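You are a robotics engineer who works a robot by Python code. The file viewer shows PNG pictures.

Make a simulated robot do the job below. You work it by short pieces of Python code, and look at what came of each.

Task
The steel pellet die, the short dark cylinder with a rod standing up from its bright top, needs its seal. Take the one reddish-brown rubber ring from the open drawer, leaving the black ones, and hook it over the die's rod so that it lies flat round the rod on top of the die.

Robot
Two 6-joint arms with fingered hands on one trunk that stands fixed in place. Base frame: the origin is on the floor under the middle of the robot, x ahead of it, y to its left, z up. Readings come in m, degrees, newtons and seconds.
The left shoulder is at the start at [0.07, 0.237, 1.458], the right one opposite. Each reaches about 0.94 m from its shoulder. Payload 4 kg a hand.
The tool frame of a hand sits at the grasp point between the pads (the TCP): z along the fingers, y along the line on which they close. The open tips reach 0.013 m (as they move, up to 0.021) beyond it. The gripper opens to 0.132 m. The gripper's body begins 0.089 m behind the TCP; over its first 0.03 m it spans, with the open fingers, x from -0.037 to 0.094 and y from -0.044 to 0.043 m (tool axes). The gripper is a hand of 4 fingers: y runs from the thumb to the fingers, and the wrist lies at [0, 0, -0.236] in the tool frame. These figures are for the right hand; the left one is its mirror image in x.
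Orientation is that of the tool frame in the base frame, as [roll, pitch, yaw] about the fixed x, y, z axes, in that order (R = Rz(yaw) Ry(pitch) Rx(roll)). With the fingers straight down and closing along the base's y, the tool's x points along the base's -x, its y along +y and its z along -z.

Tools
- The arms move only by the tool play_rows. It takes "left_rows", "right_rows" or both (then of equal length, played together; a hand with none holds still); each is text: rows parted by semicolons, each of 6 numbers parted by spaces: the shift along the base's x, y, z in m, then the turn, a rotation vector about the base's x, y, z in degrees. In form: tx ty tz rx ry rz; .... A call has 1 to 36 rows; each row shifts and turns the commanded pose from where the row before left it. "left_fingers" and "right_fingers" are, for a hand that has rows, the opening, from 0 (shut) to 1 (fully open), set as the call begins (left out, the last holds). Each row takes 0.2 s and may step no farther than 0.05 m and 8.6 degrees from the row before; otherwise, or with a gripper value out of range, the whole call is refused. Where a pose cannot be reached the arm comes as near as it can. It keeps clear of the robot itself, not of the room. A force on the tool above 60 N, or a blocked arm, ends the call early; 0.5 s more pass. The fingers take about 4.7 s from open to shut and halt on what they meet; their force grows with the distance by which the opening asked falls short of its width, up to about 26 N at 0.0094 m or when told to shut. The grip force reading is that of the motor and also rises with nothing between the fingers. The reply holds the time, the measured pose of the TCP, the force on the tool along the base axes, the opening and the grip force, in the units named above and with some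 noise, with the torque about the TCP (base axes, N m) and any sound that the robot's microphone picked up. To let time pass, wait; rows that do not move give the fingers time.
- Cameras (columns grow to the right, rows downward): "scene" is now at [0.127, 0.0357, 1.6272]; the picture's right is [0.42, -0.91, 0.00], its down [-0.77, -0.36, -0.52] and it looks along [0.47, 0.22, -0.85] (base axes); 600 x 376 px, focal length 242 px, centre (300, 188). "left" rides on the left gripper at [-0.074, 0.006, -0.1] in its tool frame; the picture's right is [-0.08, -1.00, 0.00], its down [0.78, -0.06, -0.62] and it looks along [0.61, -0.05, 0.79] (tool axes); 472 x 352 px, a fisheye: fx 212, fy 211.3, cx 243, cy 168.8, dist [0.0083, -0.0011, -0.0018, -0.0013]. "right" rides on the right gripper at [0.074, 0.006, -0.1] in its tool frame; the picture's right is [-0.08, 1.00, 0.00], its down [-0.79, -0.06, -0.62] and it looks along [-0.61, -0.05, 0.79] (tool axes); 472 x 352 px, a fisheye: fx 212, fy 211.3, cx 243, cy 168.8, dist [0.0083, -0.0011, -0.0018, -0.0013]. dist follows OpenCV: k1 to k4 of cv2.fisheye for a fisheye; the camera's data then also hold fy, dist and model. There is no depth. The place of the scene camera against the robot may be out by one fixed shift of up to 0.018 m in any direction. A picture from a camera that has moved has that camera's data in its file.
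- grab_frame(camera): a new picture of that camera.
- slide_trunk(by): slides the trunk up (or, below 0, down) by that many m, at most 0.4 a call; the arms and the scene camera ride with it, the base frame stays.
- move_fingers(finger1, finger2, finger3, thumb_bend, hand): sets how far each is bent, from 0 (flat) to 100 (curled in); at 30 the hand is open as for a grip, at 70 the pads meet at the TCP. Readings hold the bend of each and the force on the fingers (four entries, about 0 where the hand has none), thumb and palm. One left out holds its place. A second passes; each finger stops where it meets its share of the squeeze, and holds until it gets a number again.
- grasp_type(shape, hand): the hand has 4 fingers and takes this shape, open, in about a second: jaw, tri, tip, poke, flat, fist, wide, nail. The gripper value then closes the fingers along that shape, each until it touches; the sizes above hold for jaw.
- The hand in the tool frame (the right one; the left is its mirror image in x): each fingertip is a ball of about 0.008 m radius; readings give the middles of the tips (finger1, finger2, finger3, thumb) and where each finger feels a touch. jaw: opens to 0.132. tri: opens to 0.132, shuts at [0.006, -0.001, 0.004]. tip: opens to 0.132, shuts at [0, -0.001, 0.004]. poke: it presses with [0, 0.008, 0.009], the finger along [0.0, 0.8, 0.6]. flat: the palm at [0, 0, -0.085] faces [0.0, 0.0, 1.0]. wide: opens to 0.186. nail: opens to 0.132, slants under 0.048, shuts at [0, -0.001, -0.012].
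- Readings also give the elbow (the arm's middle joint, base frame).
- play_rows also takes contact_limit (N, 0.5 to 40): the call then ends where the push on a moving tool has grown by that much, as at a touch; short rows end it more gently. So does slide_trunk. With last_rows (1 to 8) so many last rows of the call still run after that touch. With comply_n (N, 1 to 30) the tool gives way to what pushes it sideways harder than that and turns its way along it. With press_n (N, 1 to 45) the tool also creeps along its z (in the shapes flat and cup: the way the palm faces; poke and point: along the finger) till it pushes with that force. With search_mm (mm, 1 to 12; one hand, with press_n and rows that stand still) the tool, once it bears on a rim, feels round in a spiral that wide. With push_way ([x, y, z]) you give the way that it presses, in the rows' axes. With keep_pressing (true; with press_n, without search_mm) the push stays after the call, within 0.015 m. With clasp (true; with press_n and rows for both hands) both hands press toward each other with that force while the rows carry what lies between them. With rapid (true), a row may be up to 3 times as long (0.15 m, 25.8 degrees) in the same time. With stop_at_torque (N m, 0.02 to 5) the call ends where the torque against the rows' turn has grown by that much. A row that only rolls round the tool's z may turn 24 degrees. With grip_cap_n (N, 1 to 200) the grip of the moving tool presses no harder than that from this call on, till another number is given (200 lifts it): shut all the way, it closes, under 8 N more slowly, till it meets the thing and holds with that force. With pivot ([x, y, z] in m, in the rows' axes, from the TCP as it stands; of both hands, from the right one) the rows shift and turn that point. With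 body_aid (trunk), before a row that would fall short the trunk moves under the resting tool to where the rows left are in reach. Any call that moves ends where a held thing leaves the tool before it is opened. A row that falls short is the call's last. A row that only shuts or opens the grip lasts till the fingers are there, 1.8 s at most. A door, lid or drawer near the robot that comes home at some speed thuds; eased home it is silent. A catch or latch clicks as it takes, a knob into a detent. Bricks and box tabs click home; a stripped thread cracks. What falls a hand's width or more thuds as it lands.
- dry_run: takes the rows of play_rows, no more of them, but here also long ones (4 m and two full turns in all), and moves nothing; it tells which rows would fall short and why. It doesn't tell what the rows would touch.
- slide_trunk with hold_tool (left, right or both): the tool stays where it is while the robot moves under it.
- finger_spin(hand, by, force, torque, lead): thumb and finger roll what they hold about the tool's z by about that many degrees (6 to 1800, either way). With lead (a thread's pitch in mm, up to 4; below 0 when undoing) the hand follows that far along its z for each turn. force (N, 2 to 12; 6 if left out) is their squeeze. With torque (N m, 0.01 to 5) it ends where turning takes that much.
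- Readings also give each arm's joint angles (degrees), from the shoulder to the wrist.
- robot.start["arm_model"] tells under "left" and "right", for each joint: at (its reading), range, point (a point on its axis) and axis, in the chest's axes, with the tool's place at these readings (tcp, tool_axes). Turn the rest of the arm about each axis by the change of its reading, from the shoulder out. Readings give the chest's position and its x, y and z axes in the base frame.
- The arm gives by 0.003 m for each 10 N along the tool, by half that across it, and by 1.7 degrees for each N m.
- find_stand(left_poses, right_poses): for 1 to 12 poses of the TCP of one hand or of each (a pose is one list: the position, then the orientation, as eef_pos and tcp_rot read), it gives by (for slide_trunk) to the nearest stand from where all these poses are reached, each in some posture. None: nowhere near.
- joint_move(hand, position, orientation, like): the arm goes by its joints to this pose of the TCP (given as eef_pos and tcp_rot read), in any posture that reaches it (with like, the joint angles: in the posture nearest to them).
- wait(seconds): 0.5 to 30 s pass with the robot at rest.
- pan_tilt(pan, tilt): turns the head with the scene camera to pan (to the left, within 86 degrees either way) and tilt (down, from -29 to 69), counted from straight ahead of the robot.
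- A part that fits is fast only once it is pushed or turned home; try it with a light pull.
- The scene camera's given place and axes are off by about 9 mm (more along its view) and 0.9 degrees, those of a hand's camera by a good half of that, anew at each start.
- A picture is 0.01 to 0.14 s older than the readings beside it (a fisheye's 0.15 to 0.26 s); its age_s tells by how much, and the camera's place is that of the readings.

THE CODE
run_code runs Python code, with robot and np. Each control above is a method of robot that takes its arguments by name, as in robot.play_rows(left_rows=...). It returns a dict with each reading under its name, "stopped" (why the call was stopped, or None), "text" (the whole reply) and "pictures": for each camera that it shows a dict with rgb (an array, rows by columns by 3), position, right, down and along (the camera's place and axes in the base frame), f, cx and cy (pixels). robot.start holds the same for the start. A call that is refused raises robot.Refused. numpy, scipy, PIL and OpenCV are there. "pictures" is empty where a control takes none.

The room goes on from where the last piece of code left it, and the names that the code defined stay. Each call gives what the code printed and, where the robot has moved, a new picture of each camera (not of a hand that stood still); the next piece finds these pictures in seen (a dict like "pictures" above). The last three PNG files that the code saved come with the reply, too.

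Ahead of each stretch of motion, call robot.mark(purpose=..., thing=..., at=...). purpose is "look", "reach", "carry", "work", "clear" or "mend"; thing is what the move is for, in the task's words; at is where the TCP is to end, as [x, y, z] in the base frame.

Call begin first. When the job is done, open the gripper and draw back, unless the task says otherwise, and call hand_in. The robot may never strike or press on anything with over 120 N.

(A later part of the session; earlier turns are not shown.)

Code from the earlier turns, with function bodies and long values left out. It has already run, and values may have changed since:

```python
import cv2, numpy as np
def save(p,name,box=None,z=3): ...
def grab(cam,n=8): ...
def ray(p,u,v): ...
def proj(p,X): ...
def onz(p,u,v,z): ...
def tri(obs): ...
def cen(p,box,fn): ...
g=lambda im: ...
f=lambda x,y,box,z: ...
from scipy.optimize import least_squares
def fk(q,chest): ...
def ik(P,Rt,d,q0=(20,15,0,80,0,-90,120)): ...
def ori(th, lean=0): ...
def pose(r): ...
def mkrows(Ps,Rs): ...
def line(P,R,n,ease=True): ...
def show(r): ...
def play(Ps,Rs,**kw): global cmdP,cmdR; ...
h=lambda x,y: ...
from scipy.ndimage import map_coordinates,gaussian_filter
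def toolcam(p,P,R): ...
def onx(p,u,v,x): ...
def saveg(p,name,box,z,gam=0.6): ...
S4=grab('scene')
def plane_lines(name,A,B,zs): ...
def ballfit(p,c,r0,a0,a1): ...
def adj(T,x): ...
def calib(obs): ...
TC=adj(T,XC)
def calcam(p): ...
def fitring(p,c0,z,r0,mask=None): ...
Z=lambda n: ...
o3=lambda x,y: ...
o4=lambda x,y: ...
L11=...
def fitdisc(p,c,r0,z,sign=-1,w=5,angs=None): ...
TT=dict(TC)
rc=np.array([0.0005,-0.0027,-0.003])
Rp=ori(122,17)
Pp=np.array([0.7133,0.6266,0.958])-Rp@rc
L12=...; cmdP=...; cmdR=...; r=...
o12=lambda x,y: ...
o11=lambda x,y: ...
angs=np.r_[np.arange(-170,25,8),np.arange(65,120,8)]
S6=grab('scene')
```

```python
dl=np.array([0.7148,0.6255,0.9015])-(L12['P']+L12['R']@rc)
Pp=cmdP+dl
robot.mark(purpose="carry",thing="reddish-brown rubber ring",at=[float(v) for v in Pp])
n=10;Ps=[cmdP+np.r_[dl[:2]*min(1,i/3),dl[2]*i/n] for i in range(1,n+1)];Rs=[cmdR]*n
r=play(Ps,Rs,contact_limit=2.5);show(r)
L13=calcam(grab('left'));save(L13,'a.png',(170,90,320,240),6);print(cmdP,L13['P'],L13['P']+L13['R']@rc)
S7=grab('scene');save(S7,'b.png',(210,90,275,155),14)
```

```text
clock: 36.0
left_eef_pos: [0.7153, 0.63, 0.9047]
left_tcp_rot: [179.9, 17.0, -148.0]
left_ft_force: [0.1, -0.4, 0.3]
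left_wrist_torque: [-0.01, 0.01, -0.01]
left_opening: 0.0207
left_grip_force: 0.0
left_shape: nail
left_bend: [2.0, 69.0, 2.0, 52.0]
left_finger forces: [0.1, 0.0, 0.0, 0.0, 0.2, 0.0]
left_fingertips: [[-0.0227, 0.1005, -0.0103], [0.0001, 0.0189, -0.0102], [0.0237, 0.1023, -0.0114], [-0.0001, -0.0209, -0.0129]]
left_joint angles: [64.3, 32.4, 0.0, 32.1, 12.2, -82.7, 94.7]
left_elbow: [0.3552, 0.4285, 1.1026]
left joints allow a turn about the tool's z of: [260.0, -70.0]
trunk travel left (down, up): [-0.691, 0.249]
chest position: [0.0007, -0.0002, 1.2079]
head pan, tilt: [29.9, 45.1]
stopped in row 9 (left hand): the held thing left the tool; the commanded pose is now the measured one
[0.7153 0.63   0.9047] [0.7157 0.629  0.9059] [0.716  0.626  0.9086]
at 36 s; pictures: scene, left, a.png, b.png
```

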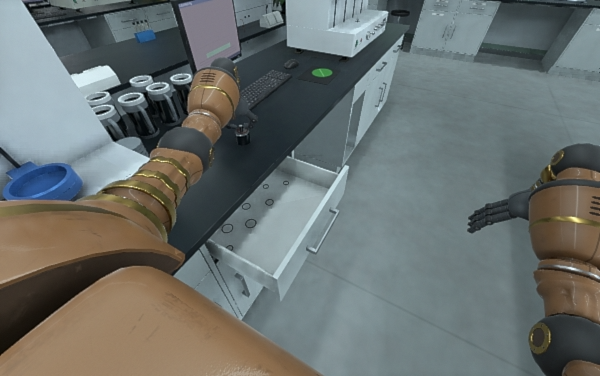

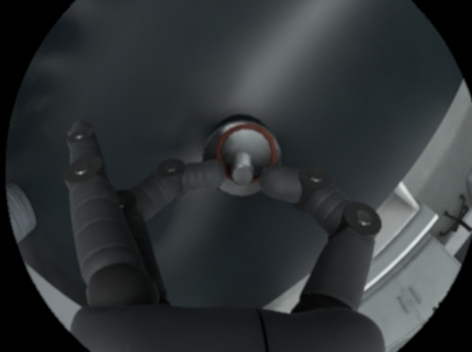

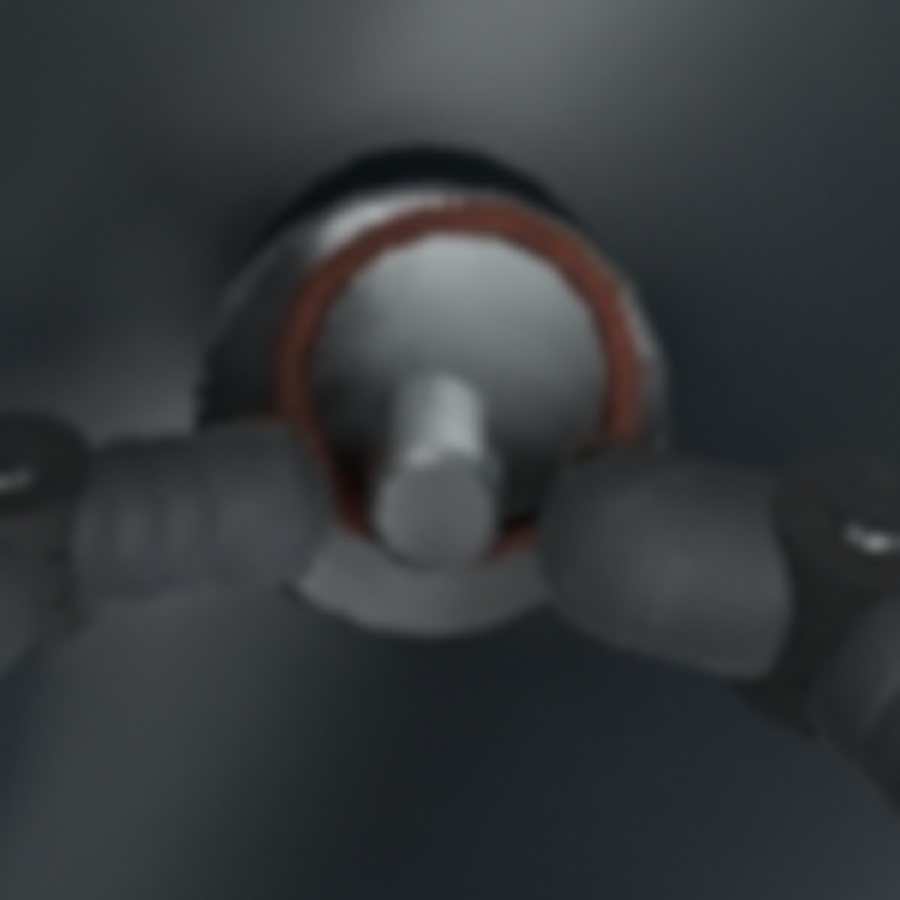

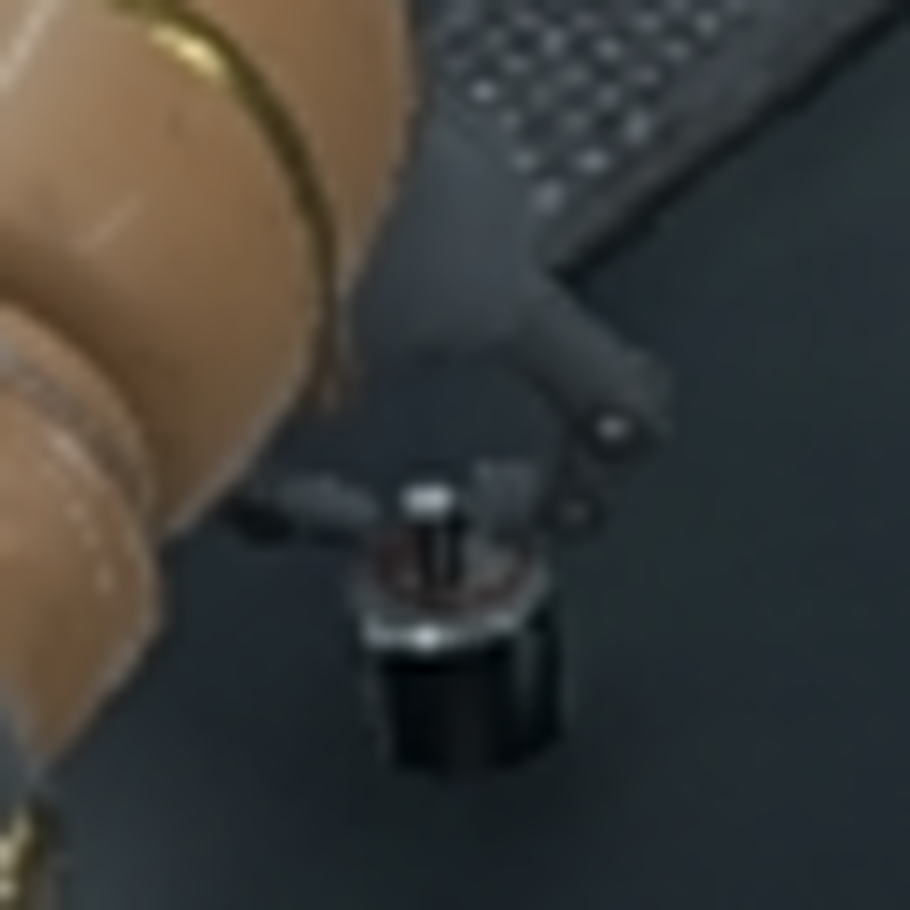

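```python
end=np.array([0.655,0.592,1.02])
robot.mark(purpose="clear",thing="steel pellet die",at=[float(v) for v in end])
B=[cmdP,cmdP+[0,0,0.05],cmdP+[0,0,0.085],end];n=14;Ps=[]
for i in range(1,n+1):
    t=i/n;t=0.2*t+0.8*(3*t*t-2*t**3)
    Ps.append((1-t)**3*B[0]+3*t*(1-t)**2*B[1]+3*t*t*(1-t)*B[2]+t**3*B[3])
r=play(Ps,[cmdR]*n,left_fingers=1.0);show(r)
L14=calcam(grab('left'));u=proj(L14,[0.7148,0.6255,0.893]).astype(int)
save(L14,'a.png',(u[0]-45,u[1]-45,u[0]+45,u[1]+45),10)
print(fitring(L14,[0.7205,0.626],0.895,0.0185),fitdisc(L14,proj(L14,[0.7148,0.6258,0.893]),22.5,0.893,w=3))
S8=grab('scene');save(S8,'b.png',(220,110,265,155),18);save(S8,'c.png',(195,140,365,310),5)
```

```text
clock: 39.2
left_eef_pos: [0.6545, 0.5913, 1.0222]
left_tcp_rot: [-180.0, 17.2, -147.8]
left_ft_force: [0.3, -0.3, -0.3]
left_wrist_torque: [-0.01, -0.02, 0.0]
left_opening: 0.1318
left_grip_force: 0.1
left_shape: nail
left_bend: [1.0, 30.0, 1.0, 30.0]
left_finger forces: [0.0, 0.0, 0.0, 0.0, 0.0, 0.0]
left_fingertips: [[-0.0235, 0.1033, -0.0124], [-0.0003, 0.0747, 0.0052], [0.0229, 0.1034, -0.0116], [0.0005, -0.0755, 0.0035]]
left_joint angles: [54.5, 38.1, 0.0, 68.2, 21.3, -109.2, 103.5]
left_elbow: [0.3182, 0.4574, 1.0715]
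left joints allow a turn about the tool's z of: [270.0, -60.0]
trunk travel left (down, up): [-0.691, 0.249]
chest position: [0.0004, -0.0001, 1.2079]
head pan, tilt: [29.9, 45.1]
(array([0.7191, 0.6243, 0.0192]), np.float64(-0.12253124749878393)) (array([0.7126, 0.6236, 0.0263]), np.float64(0.0009574406592994136))
at 39 s; pictures: scene, left, a.png, b.png, c.png
```

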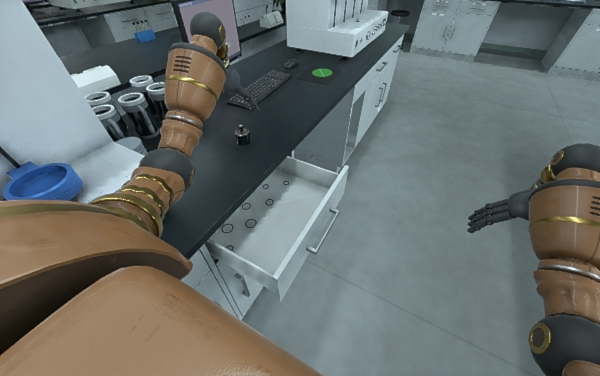

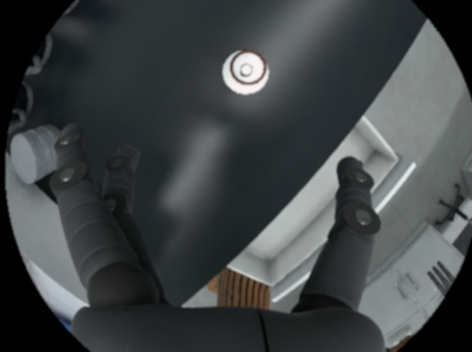

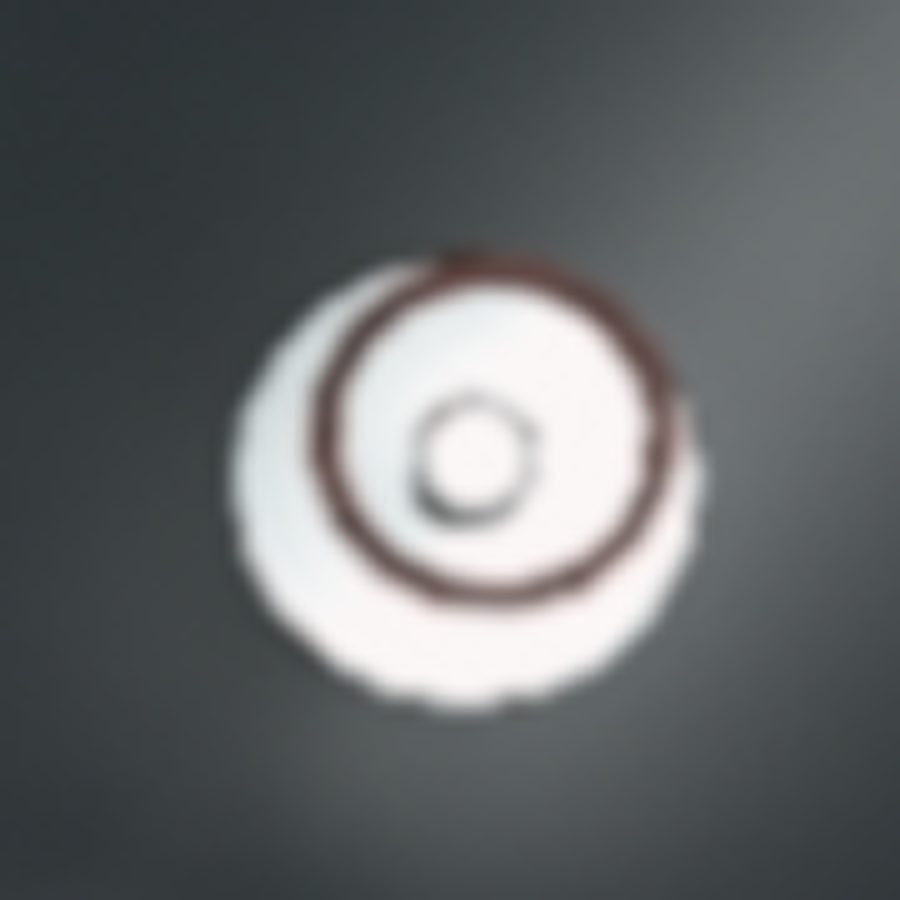

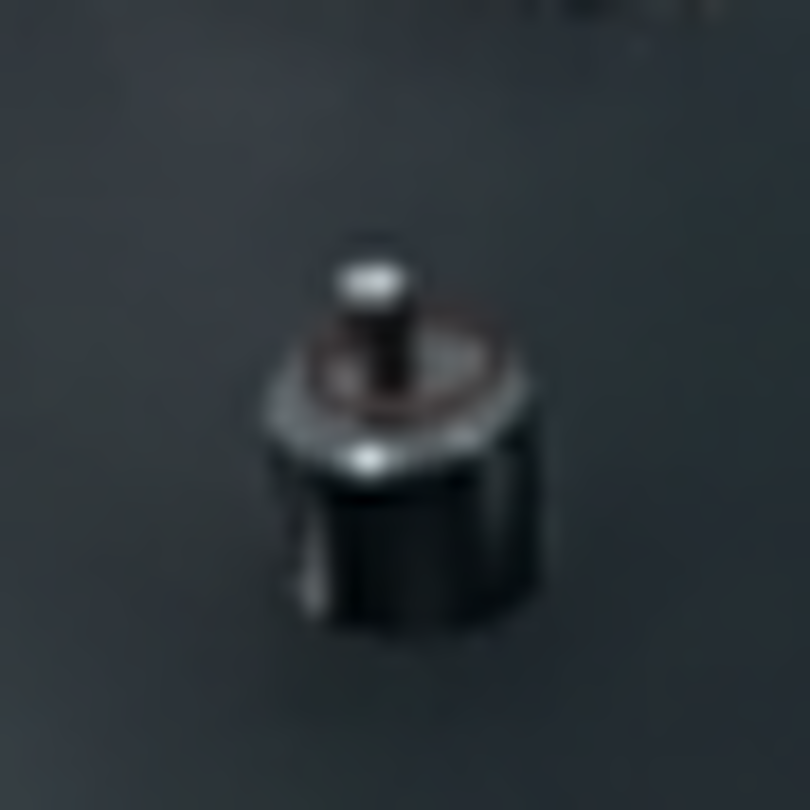

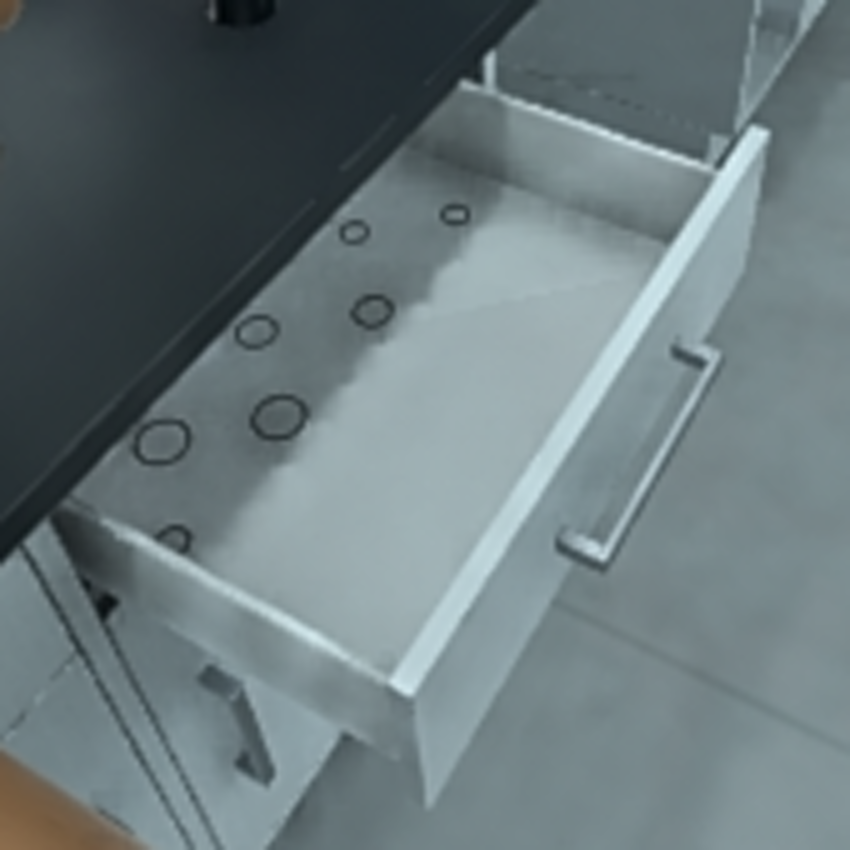

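Request:
hand_in()

```text
Handed in.
```

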